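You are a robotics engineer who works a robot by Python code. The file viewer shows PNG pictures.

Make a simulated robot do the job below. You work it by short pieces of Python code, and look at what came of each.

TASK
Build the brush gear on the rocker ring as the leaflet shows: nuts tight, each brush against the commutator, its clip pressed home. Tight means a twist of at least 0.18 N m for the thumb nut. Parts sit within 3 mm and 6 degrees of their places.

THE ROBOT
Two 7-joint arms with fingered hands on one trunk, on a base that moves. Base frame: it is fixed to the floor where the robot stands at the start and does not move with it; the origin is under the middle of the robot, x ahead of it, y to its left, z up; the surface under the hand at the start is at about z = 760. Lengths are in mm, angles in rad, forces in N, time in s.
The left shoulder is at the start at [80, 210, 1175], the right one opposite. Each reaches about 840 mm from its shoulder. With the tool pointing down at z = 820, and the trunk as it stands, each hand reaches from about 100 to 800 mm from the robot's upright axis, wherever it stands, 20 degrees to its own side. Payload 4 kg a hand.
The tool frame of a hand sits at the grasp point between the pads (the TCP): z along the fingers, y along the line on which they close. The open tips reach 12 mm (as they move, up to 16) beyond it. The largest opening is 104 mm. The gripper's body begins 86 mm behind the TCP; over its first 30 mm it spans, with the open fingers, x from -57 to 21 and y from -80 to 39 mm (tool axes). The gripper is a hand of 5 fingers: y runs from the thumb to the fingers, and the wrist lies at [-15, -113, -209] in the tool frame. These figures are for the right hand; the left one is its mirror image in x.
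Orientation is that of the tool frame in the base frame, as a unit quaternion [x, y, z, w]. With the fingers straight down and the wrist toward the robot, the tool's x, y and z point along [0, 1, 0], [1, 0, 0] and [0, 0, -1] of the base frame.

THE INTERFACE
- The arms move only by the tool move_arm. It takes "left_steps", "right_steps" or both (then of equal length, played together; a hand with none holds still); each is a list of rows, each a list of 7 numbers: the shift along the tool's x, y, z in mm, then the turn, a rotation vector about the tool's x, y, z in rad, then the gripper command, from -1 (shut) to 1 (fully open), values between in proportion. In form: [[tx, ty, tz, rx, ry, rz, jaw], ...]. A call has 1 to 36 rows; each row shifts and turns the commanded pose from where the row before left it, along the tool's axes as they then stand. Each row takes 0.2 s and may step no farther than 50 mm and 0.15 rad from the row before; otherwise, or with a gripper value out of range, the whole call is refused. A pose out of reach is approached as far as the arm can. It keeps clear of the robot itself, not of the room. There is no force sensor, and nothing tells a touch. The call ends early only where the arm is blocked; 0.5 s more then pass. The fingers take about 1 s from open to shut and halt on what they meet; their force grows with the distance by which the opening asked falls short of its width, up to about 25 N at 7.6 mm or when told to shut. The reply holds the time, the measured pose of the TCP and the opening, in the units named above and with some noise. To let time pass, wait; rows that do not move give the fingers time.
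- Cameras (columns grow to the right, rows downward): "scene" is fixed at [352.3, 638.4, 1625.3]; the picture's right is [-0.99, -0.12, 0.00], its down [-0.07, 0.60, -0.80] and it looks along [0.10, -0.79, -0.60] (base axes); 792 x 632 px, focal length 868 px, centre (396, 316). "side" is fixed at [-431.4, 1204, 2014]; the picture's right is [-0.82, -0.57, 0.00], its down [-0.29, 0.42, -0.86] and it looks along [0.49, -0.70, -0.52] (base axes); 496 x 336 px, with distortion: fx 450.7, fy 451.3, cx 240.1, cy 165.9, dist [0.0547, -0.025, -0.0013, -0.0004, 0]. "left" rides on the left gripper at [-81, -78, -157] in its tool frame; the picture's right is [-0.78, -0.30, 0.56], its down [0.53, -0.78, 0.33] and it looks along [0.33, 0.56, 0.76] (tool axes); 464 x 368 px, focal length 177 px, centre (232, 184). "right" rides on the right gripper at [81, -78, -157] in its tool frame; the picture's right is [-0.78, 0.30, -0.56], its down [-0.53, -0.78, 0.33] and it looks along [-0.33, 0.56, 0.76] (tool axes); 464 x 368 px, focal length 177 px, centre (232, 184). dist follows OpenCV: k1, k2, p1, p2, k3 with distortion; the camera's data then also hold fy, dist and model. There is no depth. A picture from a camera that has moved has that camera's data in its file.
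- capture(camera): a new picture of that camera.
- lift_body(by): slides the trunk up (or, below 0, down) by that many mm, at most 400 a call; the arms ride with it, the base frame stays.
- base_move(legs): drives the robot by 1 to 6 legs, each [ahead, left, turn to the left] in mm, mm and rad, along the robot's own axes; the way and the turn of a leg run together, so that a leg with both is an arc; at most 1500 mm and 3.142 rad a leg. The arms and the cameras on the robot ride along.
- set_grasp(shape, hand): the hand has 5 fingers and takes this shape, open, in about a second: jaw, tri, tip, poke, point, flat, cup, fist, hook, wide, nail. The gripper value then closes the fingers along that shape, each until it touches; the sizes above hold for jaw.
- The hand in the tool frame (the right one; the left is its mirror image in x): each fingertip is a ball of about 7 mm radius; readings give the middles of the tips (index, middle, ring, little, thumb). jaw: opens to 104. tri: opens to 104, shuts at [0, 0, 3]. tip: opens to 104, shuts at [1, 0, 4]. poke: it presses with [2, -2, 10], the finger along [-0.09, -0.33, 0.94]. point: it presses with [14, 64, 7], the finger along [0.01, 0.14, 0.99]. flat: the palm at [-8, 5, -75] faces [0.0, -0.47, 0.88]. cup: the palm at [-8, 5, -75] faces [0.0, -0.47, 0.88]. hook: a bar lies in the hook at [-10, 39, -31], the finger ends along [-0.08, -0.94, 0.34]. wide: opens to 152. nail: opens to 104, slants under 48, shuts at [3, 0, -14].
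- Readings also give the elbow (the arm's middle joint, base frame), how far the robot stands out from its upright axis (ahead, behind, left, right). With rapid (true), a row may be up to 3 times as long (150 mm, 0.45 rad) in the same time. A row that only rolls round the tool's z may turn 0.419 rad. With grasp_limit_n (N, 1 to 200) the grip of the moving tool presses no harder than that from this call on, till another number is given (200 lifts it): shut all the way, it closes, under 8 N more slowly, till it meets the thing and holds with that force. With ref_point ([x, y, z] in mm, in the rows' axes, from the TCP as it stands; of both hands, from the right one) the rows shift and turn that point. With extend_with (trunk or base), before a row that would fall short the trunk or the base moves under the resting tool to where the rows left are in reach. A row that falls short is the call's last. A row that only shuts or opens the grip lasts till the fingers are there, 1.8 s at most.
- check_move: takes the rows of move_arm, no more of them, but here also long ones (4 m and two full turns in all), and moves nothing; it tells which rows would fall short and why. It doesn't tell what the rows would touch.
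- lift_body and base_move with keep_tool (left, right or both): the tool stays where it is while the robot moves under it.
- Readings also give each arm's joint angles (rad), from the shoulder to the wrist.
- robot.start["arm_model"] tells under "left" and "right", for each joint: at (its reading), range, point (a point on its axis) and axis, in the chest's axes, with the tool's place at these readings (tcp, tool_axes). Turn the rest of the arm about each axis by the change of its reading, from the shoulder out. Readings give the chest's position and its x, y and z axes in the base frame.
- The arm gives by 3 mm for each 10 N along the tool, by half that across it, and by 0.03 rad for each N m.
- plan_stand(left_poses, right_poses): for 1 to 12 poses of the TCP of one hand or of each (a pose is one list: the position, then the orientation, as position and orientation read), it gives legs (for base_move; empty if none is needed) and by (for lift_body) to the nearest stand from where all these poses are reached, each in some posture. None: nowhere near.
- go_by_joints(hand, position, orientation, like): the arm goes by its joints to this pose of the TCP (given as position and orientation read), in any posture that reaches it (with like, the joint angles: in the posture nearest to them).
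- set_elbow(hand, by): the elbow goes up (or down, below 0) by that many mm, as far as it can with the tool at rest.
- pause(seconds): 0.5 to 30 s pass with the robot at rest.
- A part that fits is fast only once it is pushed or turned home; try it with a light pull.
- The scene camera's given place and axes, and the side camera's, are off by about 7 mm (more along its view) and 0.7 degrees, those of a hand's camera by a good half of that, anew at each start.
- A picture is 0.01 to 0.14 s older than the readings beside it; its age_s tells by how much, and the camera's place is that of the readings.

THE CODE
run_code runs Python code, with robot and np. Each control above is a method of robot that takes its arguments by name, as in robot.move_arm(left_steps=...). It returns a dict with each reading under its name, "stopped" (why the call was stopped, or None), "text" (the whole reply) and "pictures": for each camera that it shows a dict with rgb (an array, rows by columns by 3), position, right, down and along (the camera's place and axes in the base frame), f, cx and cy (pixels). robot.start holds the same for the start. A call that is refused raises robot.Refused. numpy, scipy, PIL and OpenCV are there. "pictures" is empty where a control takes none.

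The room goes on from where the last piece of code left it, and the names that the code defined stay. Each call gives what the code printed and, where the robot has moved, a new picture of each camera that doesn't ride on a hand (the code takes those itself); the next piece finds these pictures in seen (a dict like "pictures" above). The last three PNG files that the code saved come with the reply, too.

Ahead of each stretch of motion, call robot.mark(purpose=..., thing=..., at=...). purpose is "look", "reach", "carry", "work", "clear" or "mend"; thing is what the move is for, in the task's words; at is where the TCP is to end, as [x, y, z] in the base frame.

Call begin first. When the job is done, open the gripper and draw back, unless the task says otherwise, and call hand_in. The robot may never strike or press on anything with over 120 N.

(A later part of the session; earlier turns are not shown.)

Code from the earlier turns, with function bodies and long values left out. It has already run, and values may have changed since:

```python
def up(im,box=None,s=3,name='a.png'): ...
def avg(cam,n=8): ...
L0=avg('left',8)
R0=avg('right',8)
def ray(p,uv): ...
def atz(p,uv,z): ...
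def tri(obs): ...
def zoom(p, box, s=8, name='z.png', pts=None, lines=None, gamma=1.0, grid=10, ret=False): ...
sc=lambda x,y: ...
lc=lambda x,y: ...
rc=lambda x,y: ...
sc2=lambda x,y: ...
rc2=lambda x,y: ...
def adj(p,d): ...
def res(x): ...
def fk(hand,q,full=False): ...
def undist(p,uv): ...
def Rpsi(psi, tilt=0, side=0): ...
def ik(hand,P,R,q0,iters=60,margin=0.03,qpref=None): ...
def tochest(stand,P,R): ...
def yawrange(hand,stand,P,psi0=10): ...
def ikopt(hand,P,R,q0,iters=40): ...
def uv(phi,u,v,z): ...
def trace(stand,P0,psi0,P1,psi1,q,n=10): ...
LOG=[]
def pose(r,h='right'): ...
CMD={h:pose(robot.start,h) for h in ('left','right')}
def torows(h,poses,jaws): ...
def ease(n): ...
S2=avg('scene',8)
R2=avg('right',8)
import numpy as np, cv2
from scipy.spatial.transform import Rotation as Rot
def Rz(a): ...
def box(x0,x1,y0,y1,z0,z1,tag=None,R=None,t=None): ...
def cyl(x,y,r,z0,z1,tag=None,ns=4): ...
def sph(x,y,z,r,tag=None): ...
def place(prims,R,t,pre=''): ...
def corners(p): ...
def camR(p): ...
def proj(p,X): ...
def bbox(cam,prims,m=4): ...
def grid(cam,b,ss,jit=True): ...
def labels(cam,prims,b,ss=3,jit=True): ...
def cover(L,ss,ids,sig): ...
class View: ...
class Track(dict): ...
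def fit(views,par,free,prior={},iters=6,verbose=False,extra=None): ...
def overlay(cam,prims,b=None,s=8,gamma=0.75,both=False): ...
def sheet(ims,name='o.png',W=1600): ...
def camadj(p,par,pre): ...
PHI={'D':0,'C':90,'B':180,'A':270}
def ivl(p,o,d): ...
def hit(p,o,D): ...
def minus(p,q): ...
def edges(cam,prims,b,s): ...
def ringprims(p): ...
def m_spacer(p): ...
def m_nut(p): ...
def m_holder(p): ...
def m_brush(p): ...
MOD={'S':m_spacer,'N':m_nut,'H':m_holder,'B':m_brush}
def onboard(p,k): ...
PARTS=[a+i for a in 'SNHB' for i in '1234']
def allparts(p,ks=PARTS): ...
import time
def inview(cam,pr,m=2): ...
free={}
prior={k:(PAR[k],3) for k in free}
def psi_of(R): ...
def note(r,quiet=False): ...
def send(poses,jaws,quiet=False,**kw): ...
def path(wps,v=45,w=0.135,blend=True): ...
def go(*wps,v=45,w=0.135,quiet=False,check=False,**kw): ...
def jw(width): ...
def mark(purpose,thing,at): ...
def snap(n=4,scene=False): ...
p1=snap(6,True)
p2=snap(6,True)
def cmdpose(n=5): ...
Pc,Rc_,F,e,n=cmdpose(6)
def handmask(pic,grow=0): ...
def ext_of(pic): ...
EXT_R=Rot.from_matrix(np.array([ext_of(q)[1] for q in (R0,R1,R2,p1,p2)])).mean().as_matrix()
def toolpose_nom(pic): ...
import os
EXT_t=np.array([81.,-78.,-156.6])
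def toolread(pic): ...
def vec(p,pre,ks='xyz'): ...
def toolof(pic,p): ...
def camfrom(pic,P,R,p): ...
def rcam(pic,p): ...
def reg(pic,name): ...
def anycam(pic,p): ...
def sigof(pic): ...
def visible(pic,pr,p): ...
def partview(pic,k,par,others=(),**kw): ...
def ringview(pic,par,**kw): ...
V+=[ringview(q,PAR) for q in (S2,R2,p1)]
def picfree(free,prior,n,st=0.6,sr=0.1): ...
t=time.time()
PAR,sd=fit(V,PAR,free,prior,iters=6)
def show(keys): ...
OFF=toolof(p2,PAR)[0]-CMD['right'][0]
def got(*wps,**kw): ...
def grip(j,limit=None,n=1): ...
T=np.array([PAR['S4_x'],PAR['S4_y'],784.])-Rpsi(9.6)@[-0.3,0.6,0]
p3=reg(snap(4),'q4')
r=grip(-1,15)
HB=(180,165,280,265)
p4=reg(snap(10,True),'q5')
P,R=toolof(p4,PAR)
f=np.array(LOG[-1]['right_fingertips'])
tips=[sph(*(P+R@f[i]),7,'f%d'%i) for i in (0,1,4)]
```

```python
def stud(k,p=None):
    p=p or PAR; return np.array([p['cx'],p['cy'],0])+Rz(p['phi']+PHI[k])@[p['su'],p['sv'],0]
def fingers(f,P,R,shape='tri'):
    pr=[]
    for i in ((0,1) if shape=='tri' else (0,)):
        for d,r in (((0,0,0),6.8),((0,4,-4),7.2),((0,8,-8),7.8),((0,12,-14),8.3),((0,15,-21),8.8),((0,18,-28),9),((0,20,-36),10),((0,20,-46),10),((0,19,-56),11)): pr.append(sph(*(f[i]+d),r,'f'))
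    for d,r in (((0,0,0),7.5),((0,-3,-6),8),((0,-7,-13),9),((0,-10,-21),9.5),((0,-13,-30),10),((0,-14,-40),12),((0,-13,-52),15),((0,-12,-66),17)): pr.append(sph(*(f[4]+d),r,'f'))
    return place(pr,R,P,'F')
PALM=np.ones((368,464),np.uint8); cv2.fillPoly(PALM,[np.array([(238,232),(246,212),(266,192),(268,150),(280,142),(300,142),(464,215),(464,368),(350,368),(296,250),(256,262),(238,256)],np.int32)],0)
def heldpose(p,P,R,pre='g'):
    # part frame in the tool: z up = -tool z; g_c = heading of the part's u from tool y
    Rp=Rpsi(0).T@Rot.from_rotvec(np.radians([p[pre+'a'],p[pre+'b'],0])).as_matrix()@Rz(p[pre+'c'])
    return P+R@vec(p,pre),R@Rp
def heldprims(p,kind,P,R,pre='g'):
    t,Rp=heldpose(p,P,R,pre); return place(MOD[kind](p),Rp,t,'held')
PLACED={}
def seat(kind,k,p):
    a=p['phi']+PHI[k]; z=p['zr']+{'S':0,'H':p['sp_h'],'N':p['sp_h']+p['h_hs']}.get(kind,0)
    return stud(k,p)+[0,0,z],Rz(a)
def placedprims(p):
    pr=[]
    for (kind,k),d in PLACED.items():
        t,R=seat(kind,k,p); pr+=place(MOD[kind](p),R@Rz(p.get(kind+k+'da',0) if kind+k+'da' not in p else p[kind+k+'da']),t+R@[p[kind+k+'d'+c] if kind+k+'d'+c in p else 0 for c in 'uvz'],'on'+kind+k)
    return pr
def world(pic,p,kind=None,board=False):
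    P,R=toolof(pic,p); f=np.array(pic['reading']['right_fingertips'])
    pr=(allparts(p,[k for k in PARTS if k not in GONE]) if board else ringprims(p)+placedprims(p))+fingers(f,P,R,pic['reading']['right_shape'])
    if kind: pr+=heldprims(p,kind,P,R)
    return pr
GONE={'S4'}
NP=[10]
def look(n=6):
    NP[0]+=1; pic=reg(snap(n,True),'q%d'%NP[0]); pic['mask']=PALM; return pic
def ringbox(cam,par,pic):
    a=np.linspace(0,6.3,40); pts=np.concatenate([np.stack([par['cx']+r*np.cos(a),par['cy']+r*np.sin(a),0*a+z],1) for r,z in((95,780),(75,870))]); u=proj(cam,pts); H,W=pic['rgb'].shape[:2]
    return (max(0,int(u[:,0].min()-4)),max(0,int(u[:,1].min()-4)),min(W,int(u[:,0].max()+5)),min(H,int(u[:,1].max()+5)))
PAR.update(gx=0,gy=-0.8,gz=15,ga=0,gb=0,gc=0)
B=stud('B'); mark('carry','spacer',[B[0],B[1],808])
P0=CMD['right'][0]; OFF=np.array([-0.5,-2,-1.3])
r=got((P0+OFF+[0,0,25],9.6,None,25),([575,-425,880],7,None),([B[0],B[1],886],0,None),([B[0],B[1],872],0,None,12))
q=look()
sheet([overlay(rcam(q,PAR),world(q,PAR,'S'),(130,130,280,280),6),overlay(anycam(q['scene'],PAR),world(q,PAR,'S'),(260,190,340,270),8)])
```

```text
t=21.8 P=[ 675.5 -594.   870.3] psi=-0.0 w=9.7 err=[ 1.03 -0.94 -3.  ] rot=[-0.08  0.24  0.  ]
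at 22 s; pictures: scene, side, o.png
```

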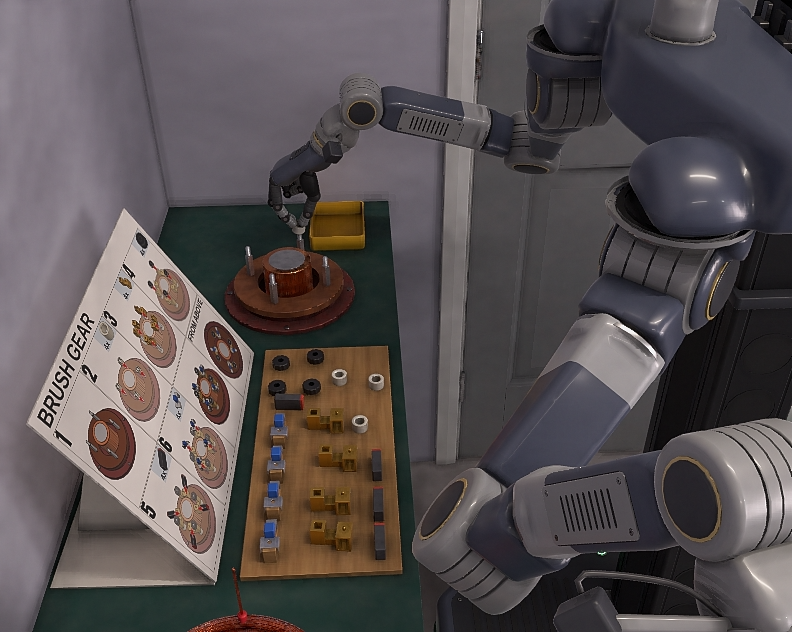

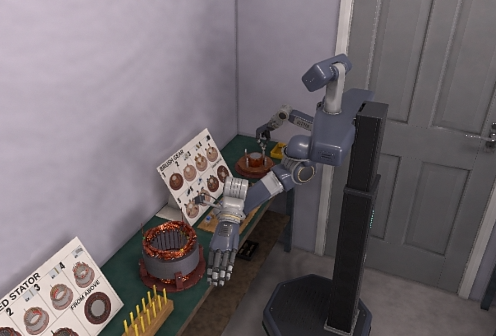

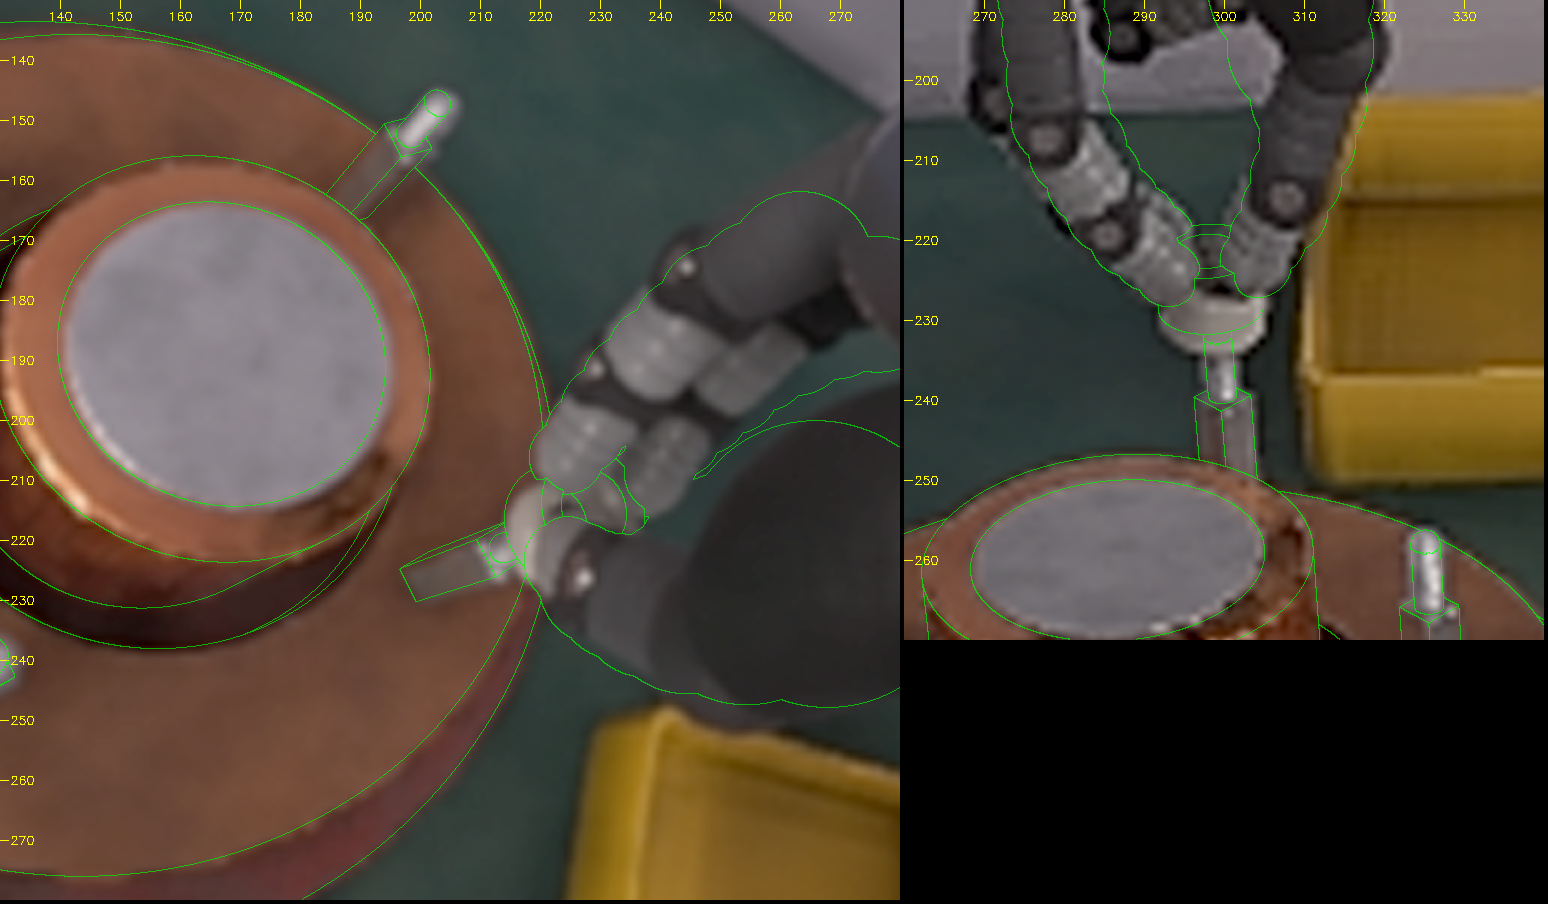

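```python
print(LOG[-1]['right_fingertips'])
def localize(pic,kind=None,board=False,scene=True,gfree='xyzab',gprior=None,more={},iters=6):
    global PAR
    n=pic['name']; fr={};pr={}; picfree(fr,pr,n,0.7,0.12); V=[]
    cam=rcam(pic,PAR)
    if board:
        for k in PARTS:
            if k not in GONE and visible(pic,onboard(PAR,k),PAR):
                V.append(View(lambda p,k=k:(rcam(pic,p),onboard(p,k)+fingers(np.array(pic['reading']['right_fingertips']),*toolof(pic,p),pic['reading']['right_shape'])),PAR,.95,focus=[k],skip=['F'],mask=PALM))
    else: V.append(View(lambda p:(rcam(pic,p),world(pic,p,kind)),PAR,.95,b=ringbox(cam,PAR,pic),skip=['F','held'],mask=PALM,ss=2))
    for k,(st,sg) in more.items(): fr[k]=st; pr[k]=(PAR[k],sg/3)
    PAR,sd=fit(V,PAR,fr,pr,iters=iters)
    if kind and gfree:
        fr={};pr={}
        for k in gfree: fr['g'+k]=.3 if k in 'xyz' else 1.; pr['g'+k]=(PAR['g'+k],((gprior or {}).get(k) or (2 if k in 'xyz' else 3))/3)
        V=[View(lambda p:(rcam(pic,p),world(pic,p,kind,board)),PAR,.95,focus=['held'],skip=['F'],mask=PALM)]
        if scene: V.append(View(lambda p:(anycam(pic['scene'],p),world(pic,p,kind,board)),PAR,.55,focus=['held'],skip=['F']))
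        PAR,sd=fit(V,PAR,fr,pr,iters=10)
    P,R=toolof(pic,PAR); Pr=pose(pic['reading'])[0]
    print(f'tool {P} -reading {P-Pr} -cmd {P-pic["cmd"][0]} rot-cmd {np.degrees(Rot.from_matrix(R@pic["cmd"][1].T).as_rotvec())}')
    if kind:
        t,Rp=heldpose(PAR,P,R); print('held in tool',vec(PAR,'g'),vec(PAR,'g','abc'),'world',t,'up',np.degrees(Rp[:2,2]),'u-heading %.1f'%np.degrees(np.arctan2(Rp[1,0],Rp[0,0])))
    return P,R
def closeup(pic,kind=None,board=False,h=30,hs=22,s=10,name='o.png',at=None,pr=None):
    P,R=toolof(pic,PAR); X=P+R@[0,0,12] if at is None else at; w=pr or world(pic,PAR,kind,board); ims=[]
    for cam,hh in ((rcam(pic,PAR),h),(anycam(pic['scene'],PAR),hs)):
        c=proj(cam,X).astype(int); ims.append(overlay(cam,w,(c[0]-hh,c[1]-hh,c[0]+hh,c[1]+hh),max(3,int(s*30/hh)),both=True,gamma=.8))
    sheet(ims,name)
PAR['gz']=19
t=time.time();P,R=localize(q,'S');print(time.time()-t,stud('B')); closeup(q,'S')
```

```text
[[8.5, 5.7, 2.3], [-9.2, 11.0, 4.0], [-25.1, -3.2, -65.6], [-37.2, -5.7, -70.8], [1.3, -11.6, 2.4]]
tool [ 675.57 -592.99  870.13] -reading [ 0.07  1.01 -0.17] -cmd [ 1.1   0.07 -3.17] rot-cmd [-0.05  0.22 -0.  ]
held in tool [-3.53 -0.25 20.67] [-0.54 -1.33  0.  ] world [ 675.24 -596.54  849.47] up [-1.11  0.59] u-heading 0.0
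18.446491479873657 [ 673.97 -595.06    0.  ]
at 22 s; pictures: o.png
```

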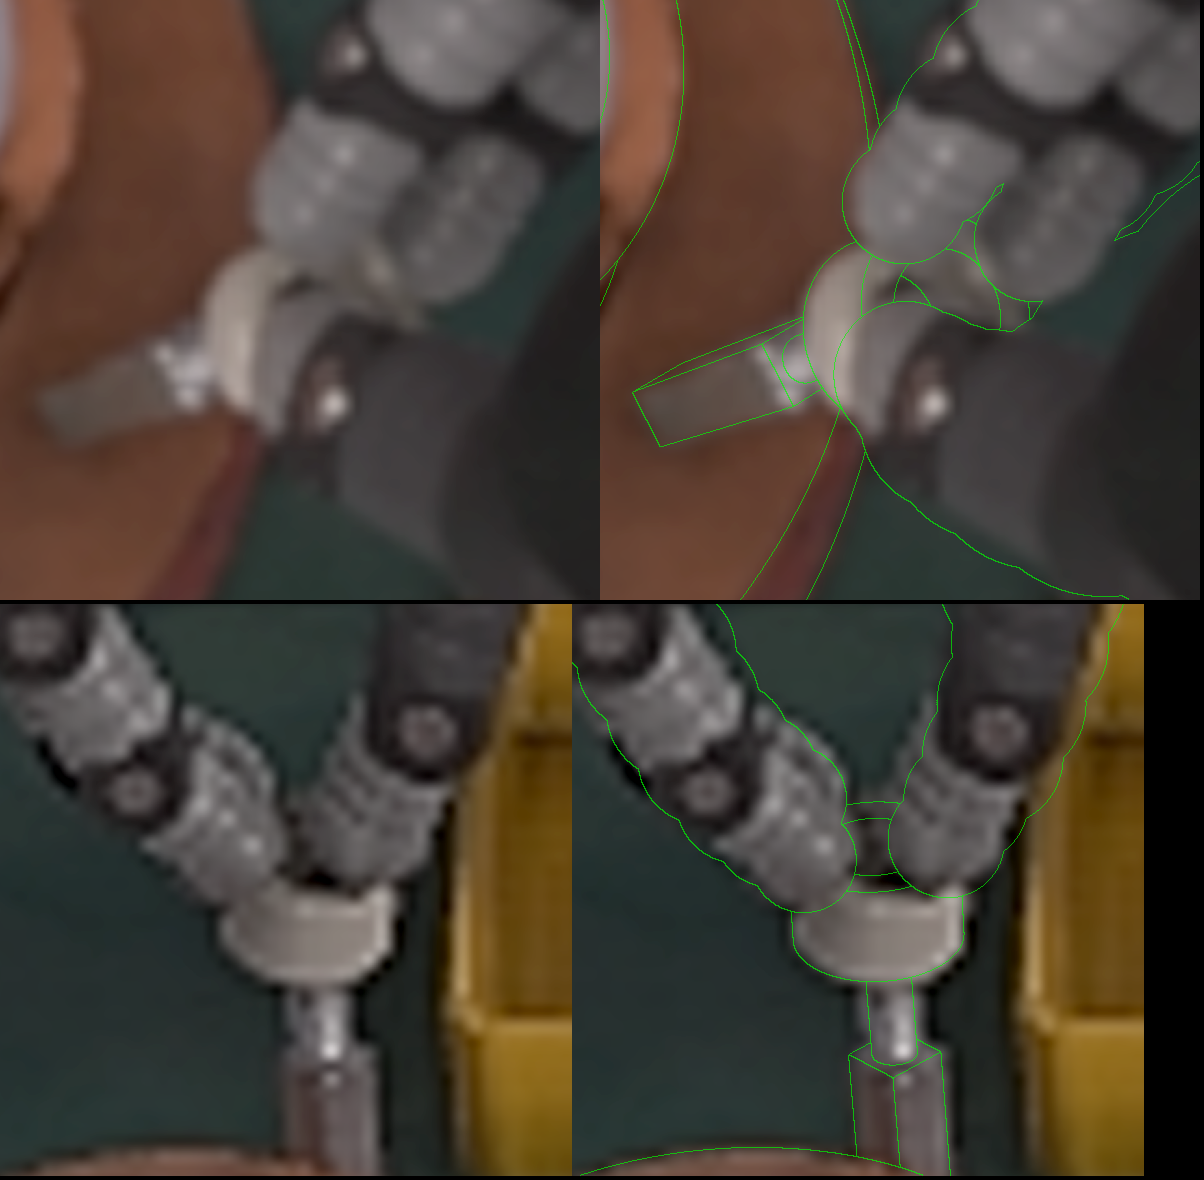

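```python
q2=look(4); print(q2['age_s'])
closeup(q2,None,h=40,hs=30,at=stud('B')+[0,0,835])
```

```text
0.051
at 22 s; pictures: o.png
```

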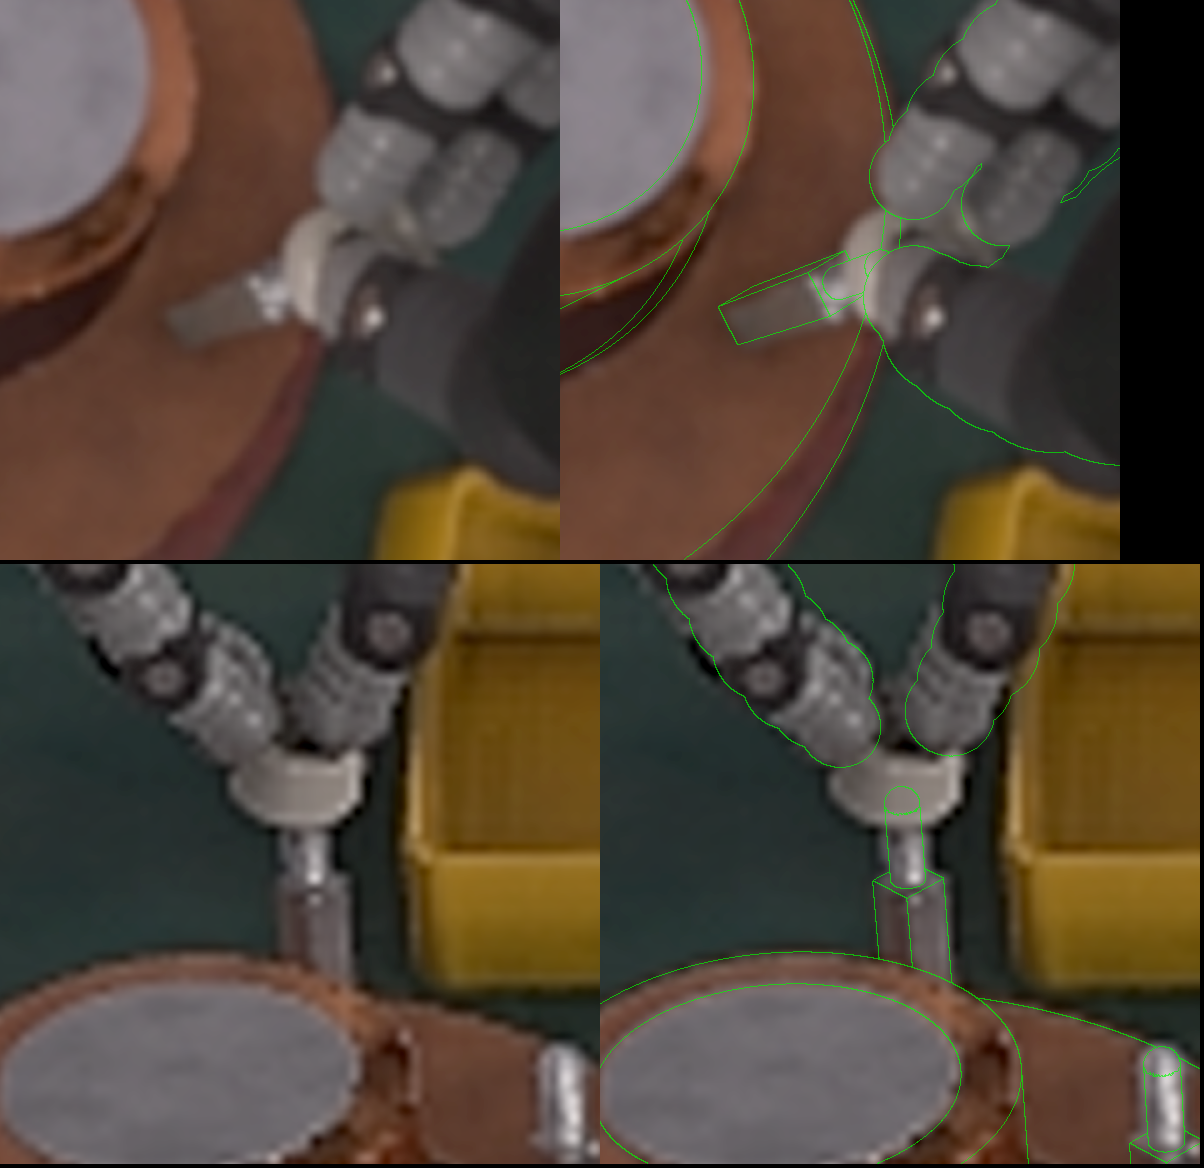

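```python
def heldworld(pic): return heldpose(PAR,*toolof(pic,PAR))
def shift(d,*more,v=15,dpsi=0,jaw=None,**kw):
    P,R=CMD['right']; R2=Rz(dpsi)@R
    return go((P+np.array(d,float),R2,jaw,v),*[(P+np.array(d,float)+m,R2,jaw,v) for m in np.cumsum(more,0)] if more else [],v=v,**kw)
t,Rp=heldworld(q); d=stud('B')-t
r=shift([d[0],d[1],-3],[0,0,-11],v=8); print(r['right_fingertips'])
q=look(); PAR['gz']=21
P,R=localize(q,'S'); print(stud('B')); closeup(q,'S')
```

```text
t=22.7 P=[ 673.3 -591.7  857.7] psi=-0.0 w=9.7 err=[ 0.09 -0.12 -1.6 ] rot=[-0.08  0.24 -0.  ]
[[8.5, 5.7, 2.3], [-9.2, 11.0, 4.0], [-25.1, -3.2, -65.6], [-37.2, -5.7, -70.8], [1.3, -11.6, 2.4]]
tool [ 673.71 -590.47  857.73] -reading [0.41 1.23 0.03] -cmd [ 0.51  1.11 -1.57] rot-cmd [-0.1   0.19 -0.  ]
held in tool [-3.91  0.04 20.69] [-0.19 -4.16  0.  ] world [ 673.68 -594.42  837.05] up [-3.97  0.29] u-heading 0.0
[ 673.97 -595.06    0.  ]
at 23 s; pictures: scene, side, o.png
```

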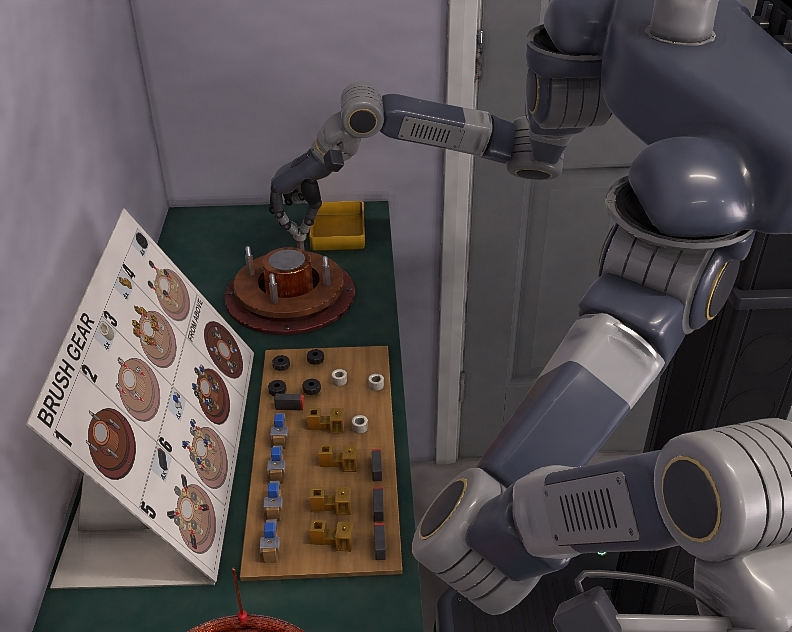

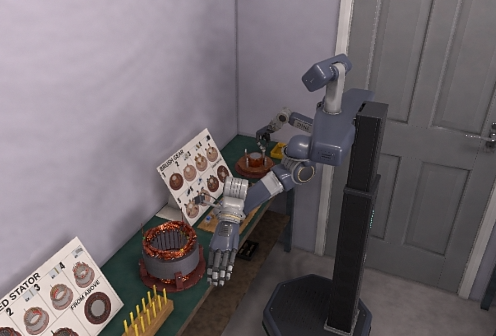

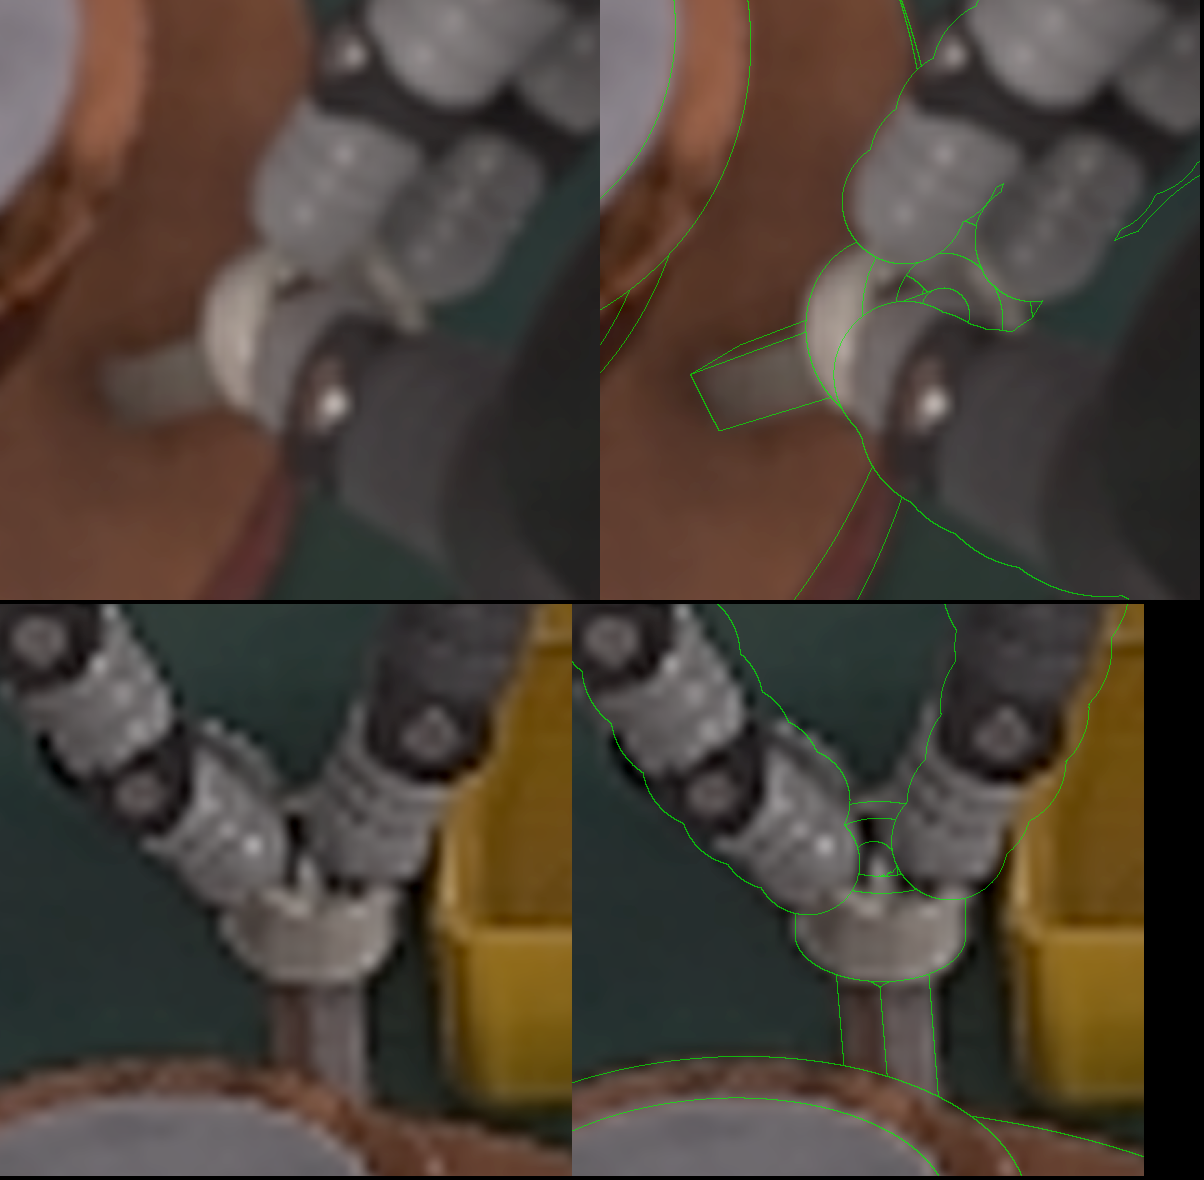

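```python
r=shift([0.3,-0.7,-2],[0,0,-10],v=6); print(r['right_fingertips'])
if pose(r)[0][2]-CMD['right'][0][2]<0.3:
    r=shift([0,0,-29],v=12); print(r['right_fingertips'])
q=look(4); P,R=localize(q,'S',gfree=''); closeup(q,'S',hs=30)
```

```text
t=23.7 P=[ 672.6 -592.   846.8] psi=-0.0 w=9.5 err=[-0.91  0.28 -0.5 ] rot=[-0.08  0.24 -0.  ]
[[8.5, 5.7, 2.3], [-9.2, 11.0, 4.0], [-25.1, -3.2, -65.6], [-37.2, -5.7, -70.8], [1.3, -11.6, 2.4]]
t=24.8 P=[ 673.3 -592.2  842.8] psi=0.0 w=11.3 err=[-0.21  0.08 24.5 ] rot=[-0.32 -1.62 -0.  ]
[[8.0, 5.2, 0.9], [-9.0, 11.0, 3.6], [-25.1, -3.2, -65.6], [-37.2, -5.7, -70.8], [-0.5, -11.6, 1.4]]
tool [ 674.13 -590.6   842.23] -reading [ 0.83  1.6  -0.57] -cmd [ 0.62  1.68 23.93] rot-cmd [-0.28 -1.43 -0.13]
held in tool [-3.91  0.04 20.69] [-0.19 -4.16  0.  ] world [ 674.67 -594.62  821.57] up [-5.58  0.48] u-heading -0.1
at 25 s; pictures: scene, side, o.png
```

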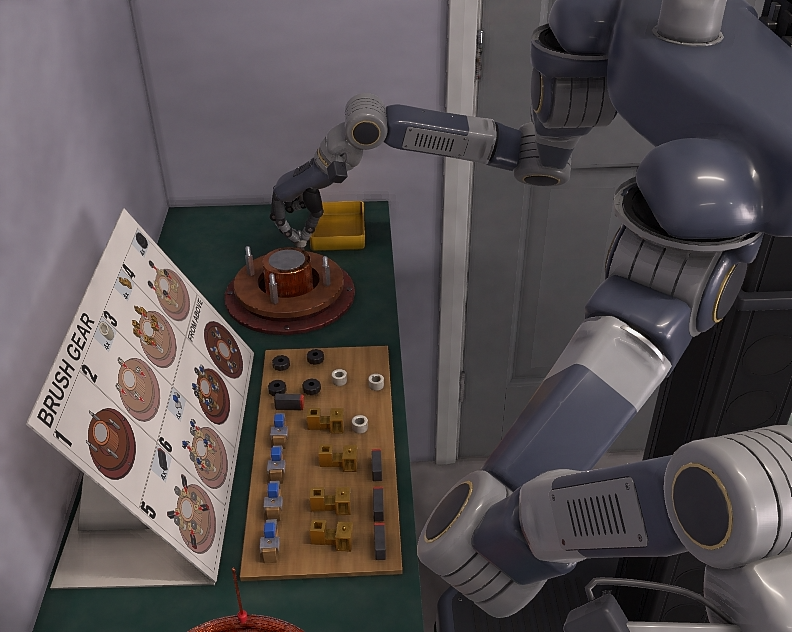

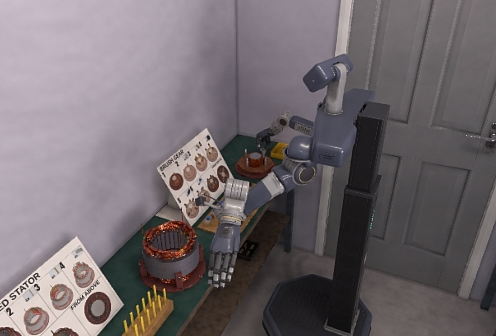

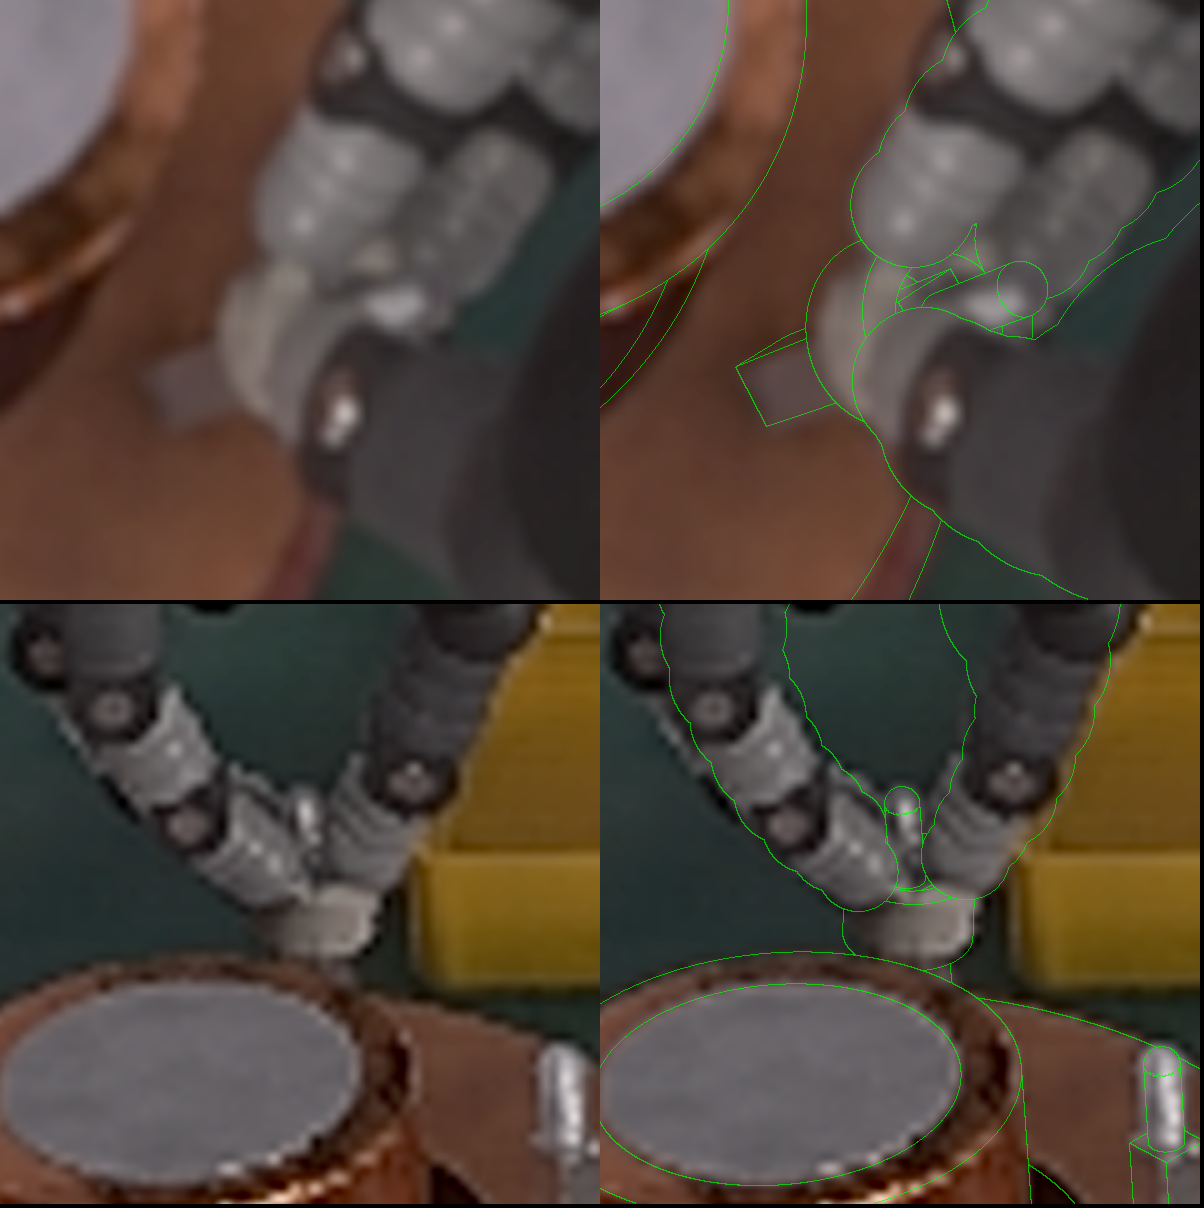

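```python
mark('mend','spacer',[674,-592,843])
r=shift([0,0,25.5],v=13); print(r['right_fingertips'])
r=grip(jw(30),n=2); print(r['right_fingertips'])
q=look(4); P,R=localize(q); closeup(q,None,hs=35,h=40,at=stud('B')+[0,0,825])
```

```text
t=25.6 P=[ 673.8 -592.   844.3] psi=0.0 w=9.4 err=[0.29 0.28 0.5 ] rot=[-0.    0.32 -0.  ]
[[7.7, 6.3, 1.8], [-8.8, 11.9, 4.0], [-25.1, -3.2, -65.6], [-37.2, -5.7, -70.8], [0.5, -9.9, 1.5]]
t=26.7 P=[ 673.  -593.5  844.3] psi=0.0 w=30.3 err=[-0.51 -1.22  0.5 ] rot=[-0.    0.32 -0.  ]
[[8.6, 22.0, 4.5], [-7.6, 22.1, 4.1], [-25.1, -6.7, -56.2], [-36.5, -9.0, -62.0], [-0.2, -23.9, 2.9]]
tool [ 673.52 -592.05  844.38] -reading [0.52 1.45 0.08] -cmd [0.01 0.24 0.58] rot-cmd [-0.18  0.23 -0.07]
at 27 s; pictures: scene, side, o.png
```

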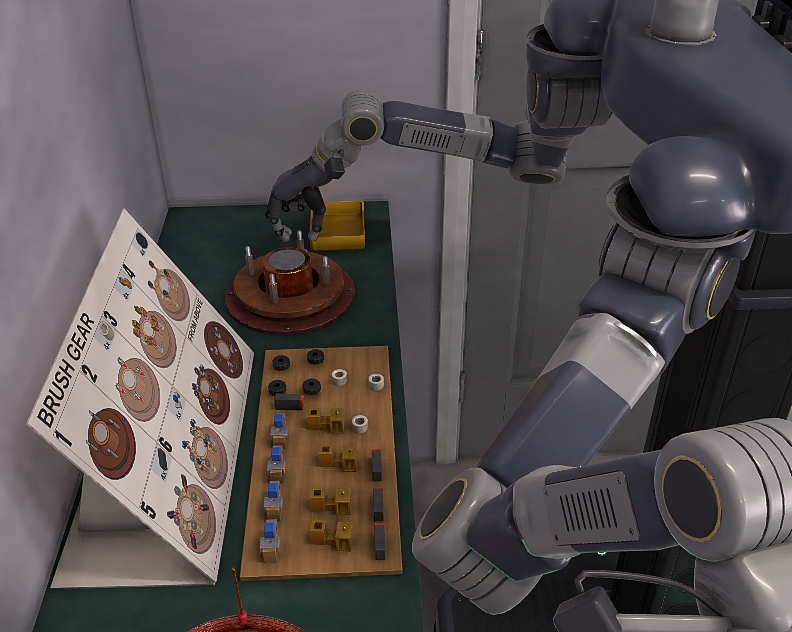

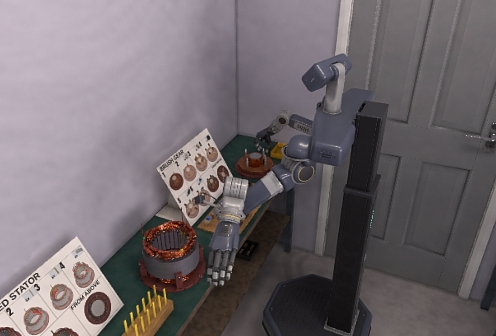

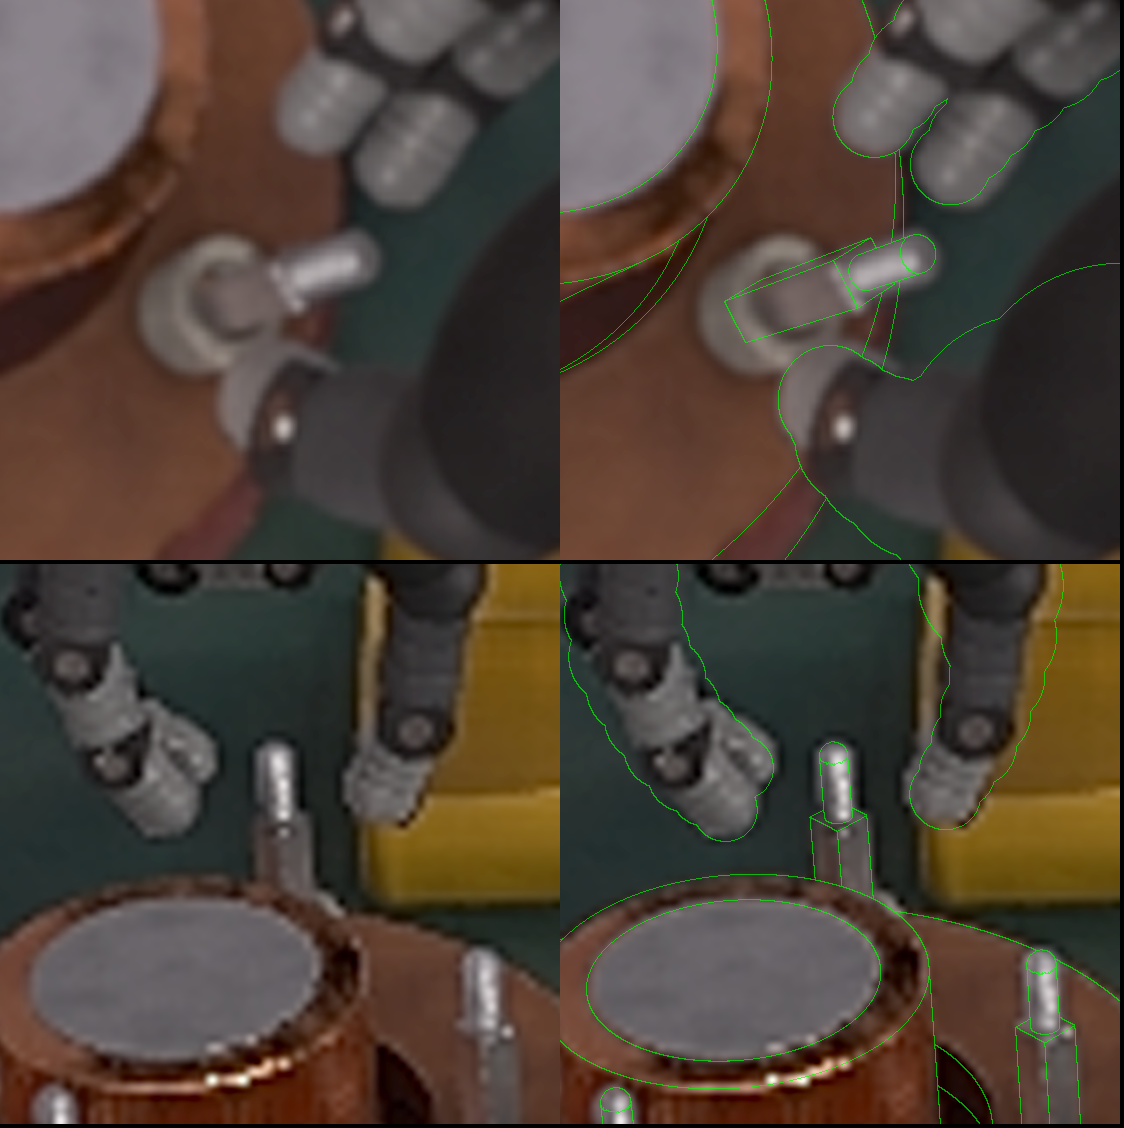

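```python
PLACED[('S','B')]=1
for c in 'uvz': PAR['SBd'+c]=0.
def ringprims(p):
    pr=[cyl(0,0,p['rb'],p['zb']-8,p['zb'],'base',5),minus(cyl(0,0,p['rr'],p['zr']-p['tr'],p['zr'],'ring',5),cyl(0,0,p['rh'],700,900)),cyl(0,0,p['rh']+25,p['zb'],p['zb']+.02,'hole',1),
        cyl(0,0,p['rc'],p['zb'],p['zc'],'comm',6),cyl(0,0,p['rs'],p['zc'],p['zc']+.02,'shaft',1)]
    for k,a in PHI.items():
        h=p['sq']/2; u,v=p['su'],p['sv']
        pr+=place([box(u-h,u+h,v-h,v+h,p['zr'],p['zs'],'sq'),cyl(u,v,p['rt'],p['zs'],p['ztip']-p['rt'],'th',5),sph(u,v,p['ztip']-p['rt'],p['rt'],'tip')],Rz(a),np.zeros(3),'st'+k)
    return place(pr,Rz(p['phi']),np.array([p['cx'],p['cy'],0]))
PAR.update(rt=3.9,sq=9)
qq=q
V=[ringview(x,PAR) for x in (S2,R2,p1)]+[View(lambda p:(rcam(qq,p),world(qq,p)),PAR,.95,b=ringbox(rcam(qq,PAR),PAR,qq),skip=['F'],mask=PALM)]
for pic in (S2,p1,p2,p3):
    for k in ['S1','S2','S3','S4','N1','N2','N3','N4','H3','H4','B4']:
        if visible(pic,onboard(PAR,k),PAR): V.append(partview(pic,k,PAR,['B4'] if k=='N1' else ['N1'] if k=='B4' else []))
fr={k:free[k] for k in 'cx cy rb zb rr zr tr rh rc zc rs sq su sv zs rt ztip phi'.split()}; pr={k:(PAR[k],1) for k in fr}
for k in ('SBdu','SBdv','SBdz'): fr[k]=.3; pr[k]=(0,.5)
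for k in 'xyzabc':
    for c in 'SR': fr[c+k]=free[c+k]; pr[c+k]=(PAR[c+k],(0.4 if k in 'xyz' else 0.02 if c=='S' else 0.05))
for n in ('q1','q2','q3','q4',qq['name']): picfree(fr,pr,n)
t=time.time();PAR,sd=fit(V,PAR,fr,pr,iters=6);print(time.time()-t); show(fr)
sheet([overlay(rcam(qq,PAR),world(qq,PAR),(110,110,260,270),9)])
```

```text
206.20206832885742
cx=681.37 cy=-528.44 rb=109.49 zb=769.44 rr=91.52 zr=793.64 tr=10.86 rh=51.33 rc=39.84 zc=833.87 rs=30.19 sq=8.45 su=59.04 sv=31.83 zs=832.12 rt=3.65 ztip=850.60 phi=55.15 SBdu=0.08 SBdv=-0.10 SBdz=-0.92 Sx=-0.73 Rx=0.74 Sy=2.65 Ry=2.01 Sz=1.77 Rz=-2.35 Sa=-0.16 Ra=0.08 Sb=-0.01 Rb=-0.07 Sc=0.11 Rc=-0.19 q1x=0.03 q1y=-0.80 q1z=-0.04 q1a=0.02 q1b=0.03 q1c=-0.02 q2x=0.07 q2y=-0.61 q2z=0.38 q2a=-0.04 q2b=-0.00 q2c=-0.04 q3x=-0.50 q3y=-0.27 q3z=0.41 q3a=0.09 q3b=0.04 q3c=0.02 q4x=-0.02 q4y=0.06 q4z=-0.58 q4a=0.07 q4b=0.11 q4c=-0.02 q15x=0.53 q15y=0.75 q15z=-0.06 q15a=-0.06 q15b=0.05 q15c=-0.00
at 27 s; pictures: o.png
```

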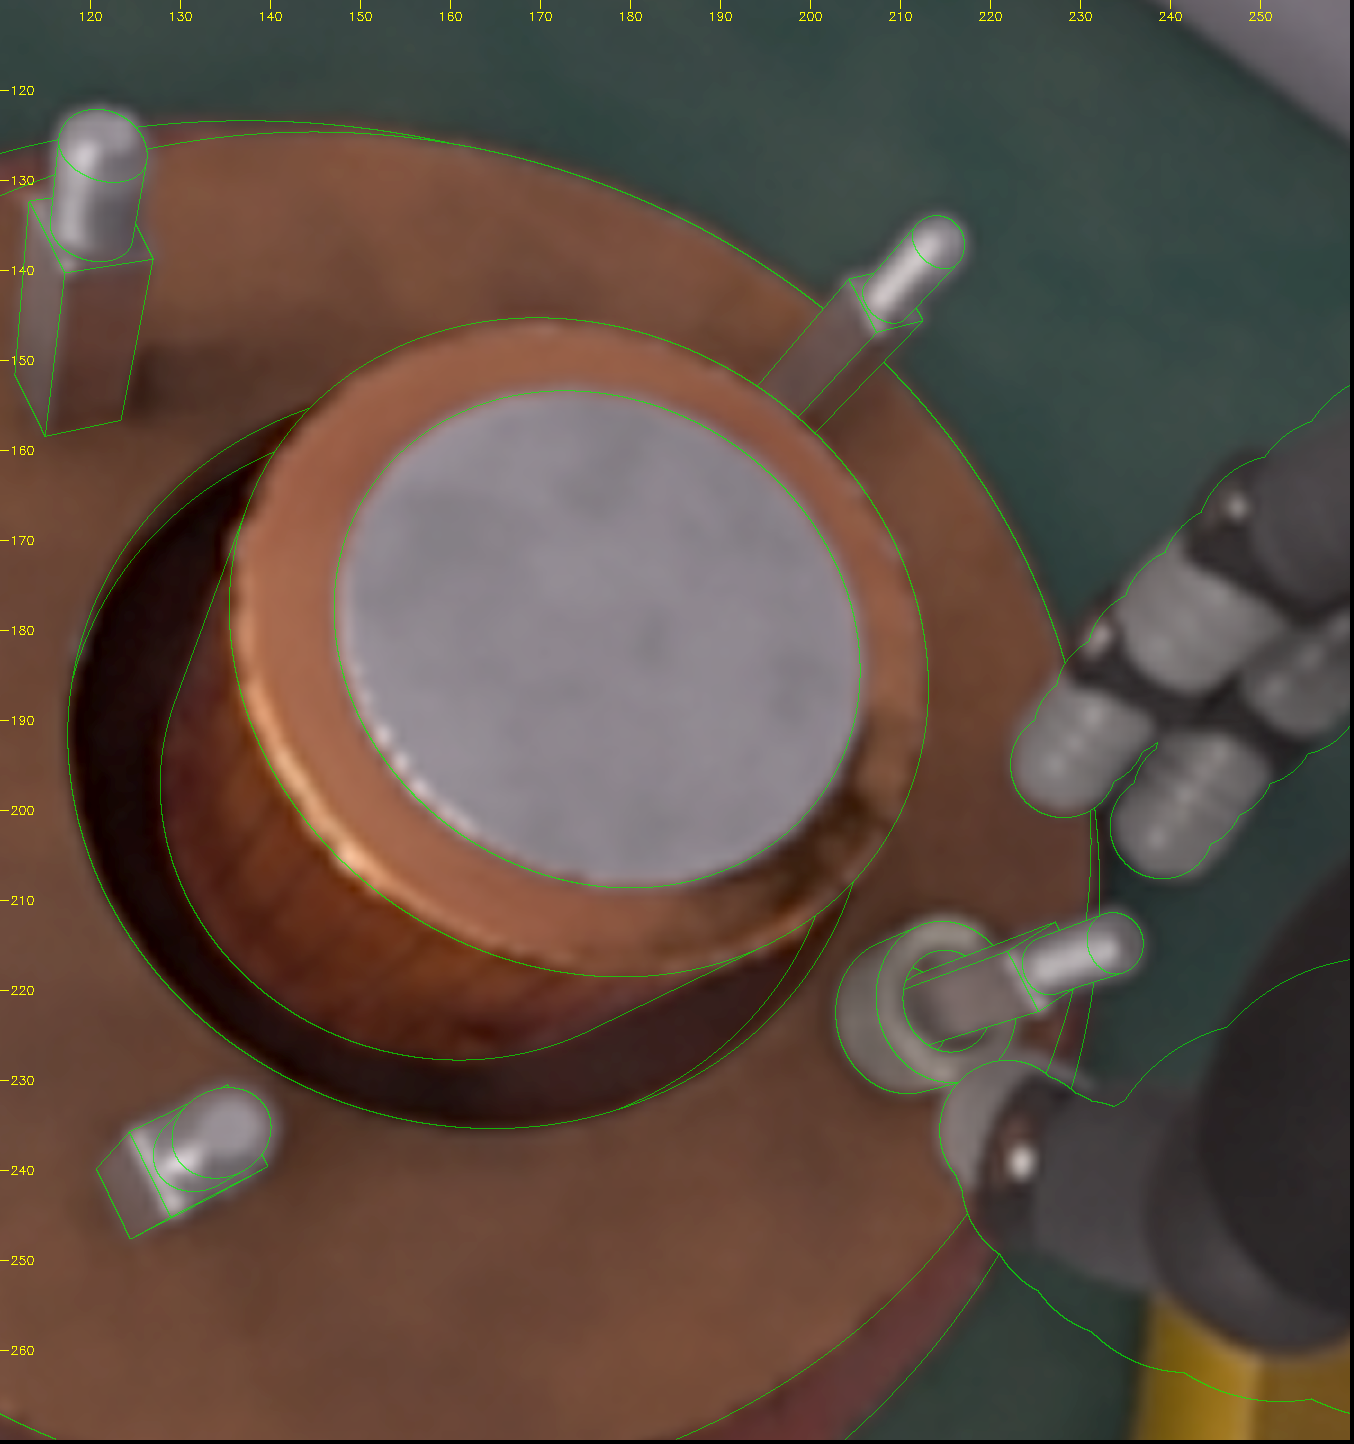

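```python
def sdist(p,X):
    x=(X-p['t'])@p['R']
    if p['k']=='sph': return np.linalg.norm(x,axis=-1)-p['r']
    if p['k']=='box': d=np.maximum(p['lo']-x,x-p['hi'])
    else: d=np.stack([np.linalg.norm(x[...,:2],axis=-1)-p['r'],np.maximum(p['z0']-x[...,2],x[...,2]-p['z1'])],-1)
    return np.linalg.norm(np.maximum(d,0),axis=-1)+np.minimum(d.max(-1),0)
def tipsat(w): return np.array([[8.5,w/2+7,4],[-8.8,w/2+7,4],[-25,-7,-55],[-36,-8,-62],[0,-w/2-8,3]])
def clearance(P,psi,w,prims,shape='tri',f=None,n=3):
    R=Rpsi(psi) if np.isscalar(psi) else psi; F=fingers(tipsat(w) if f is None else f,np.array(P,float),R,shape); X=np.array([s_['t'] for s_ in F]); r=np.array([s_['r'] for s_ in F])
    out=sorted([(round(float((sdist(p,X)-r).min()),1),p['tag']) for p in prims]); return out[:n]
def boardprims(ex=()): return allparts(PAR,[k for k in PARTS if k not in GONE and k not in ex])
def xy(k,z): return np.array([PAR[k+'_x'],PAR[k+'_y'],z])
for k,psi in (('S3',-6),('S2',100),('S1',88)): print(k,clearance(xy(k,783),psi,34,boardprims([k])))
for k,psi in (('D',-6),('A',84),('C',84)): print(k,clearance(stud(k)+[0,0,806],psi,30,ringprims(PAR),n=4))
def nowpose(pic):
    global OFF
    P,R=toolof(pic,PAR); OFF=P-pic['cmd'][0]; return P,R
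nowpose(q)
T=xy('S3',783)
mark('clear','spacer',[674,-592,875])
OFF=np.array([0,-1.,-2.])
P0=CMD['right'][0]+OFF
mark('reach','spacer',T)
r=got((P0+[0,0,32],0,jw(34),30),([600,-470,880],-2,None),(T+[0,0,45],-6,None),(T+[0,0,18],-6,None,20),(T+[0,0,10],-6,None,8))
q=look(4); P,R=localize(q,board=True); closeup(q,None,True,h=40,hs=30)
```

```text
S3 [(4.2, 'S2b'), (36.7, 'N2b'), (44.9, 'N2c')]
S2 [(12.4, 'N2b'), (17.7, 'N2c'), (19.8, 'N4b')]
S1 [(8.4, 'H4box'), (9.9, 'H3box'), (17.7, 'H3sock')]
D [(1.6, 'ring'), (9.8, 'stDsq'), (15.9, 'comm'), (18.2, 'stDtip')]
A [(1.6, 'ring'), (9.8, 'stAsq'), (15.7, 'comm'), (18.2, 'stAtip')]
C [(1.6, 'ring'), (9.8, 'stCsq'), (15.9, 'comm'), (18.2, 'stCtip')]
t=29.4 P=[ 502.8 -306.7  795.6] psi=-5.8 w=33.0 err=[1.2  0.09 0.6 ] rot=[-0.15  0.17  0.16]
tool [ 502.07 -306.64  796.2 ] -reading [-0.73  0.06  0.6 ] -cmd [0.47 0.15 1.2 ] rot-cmd [-0.09  0.17  0.19]
at 29 s; pictures: scene, side, o.png
```

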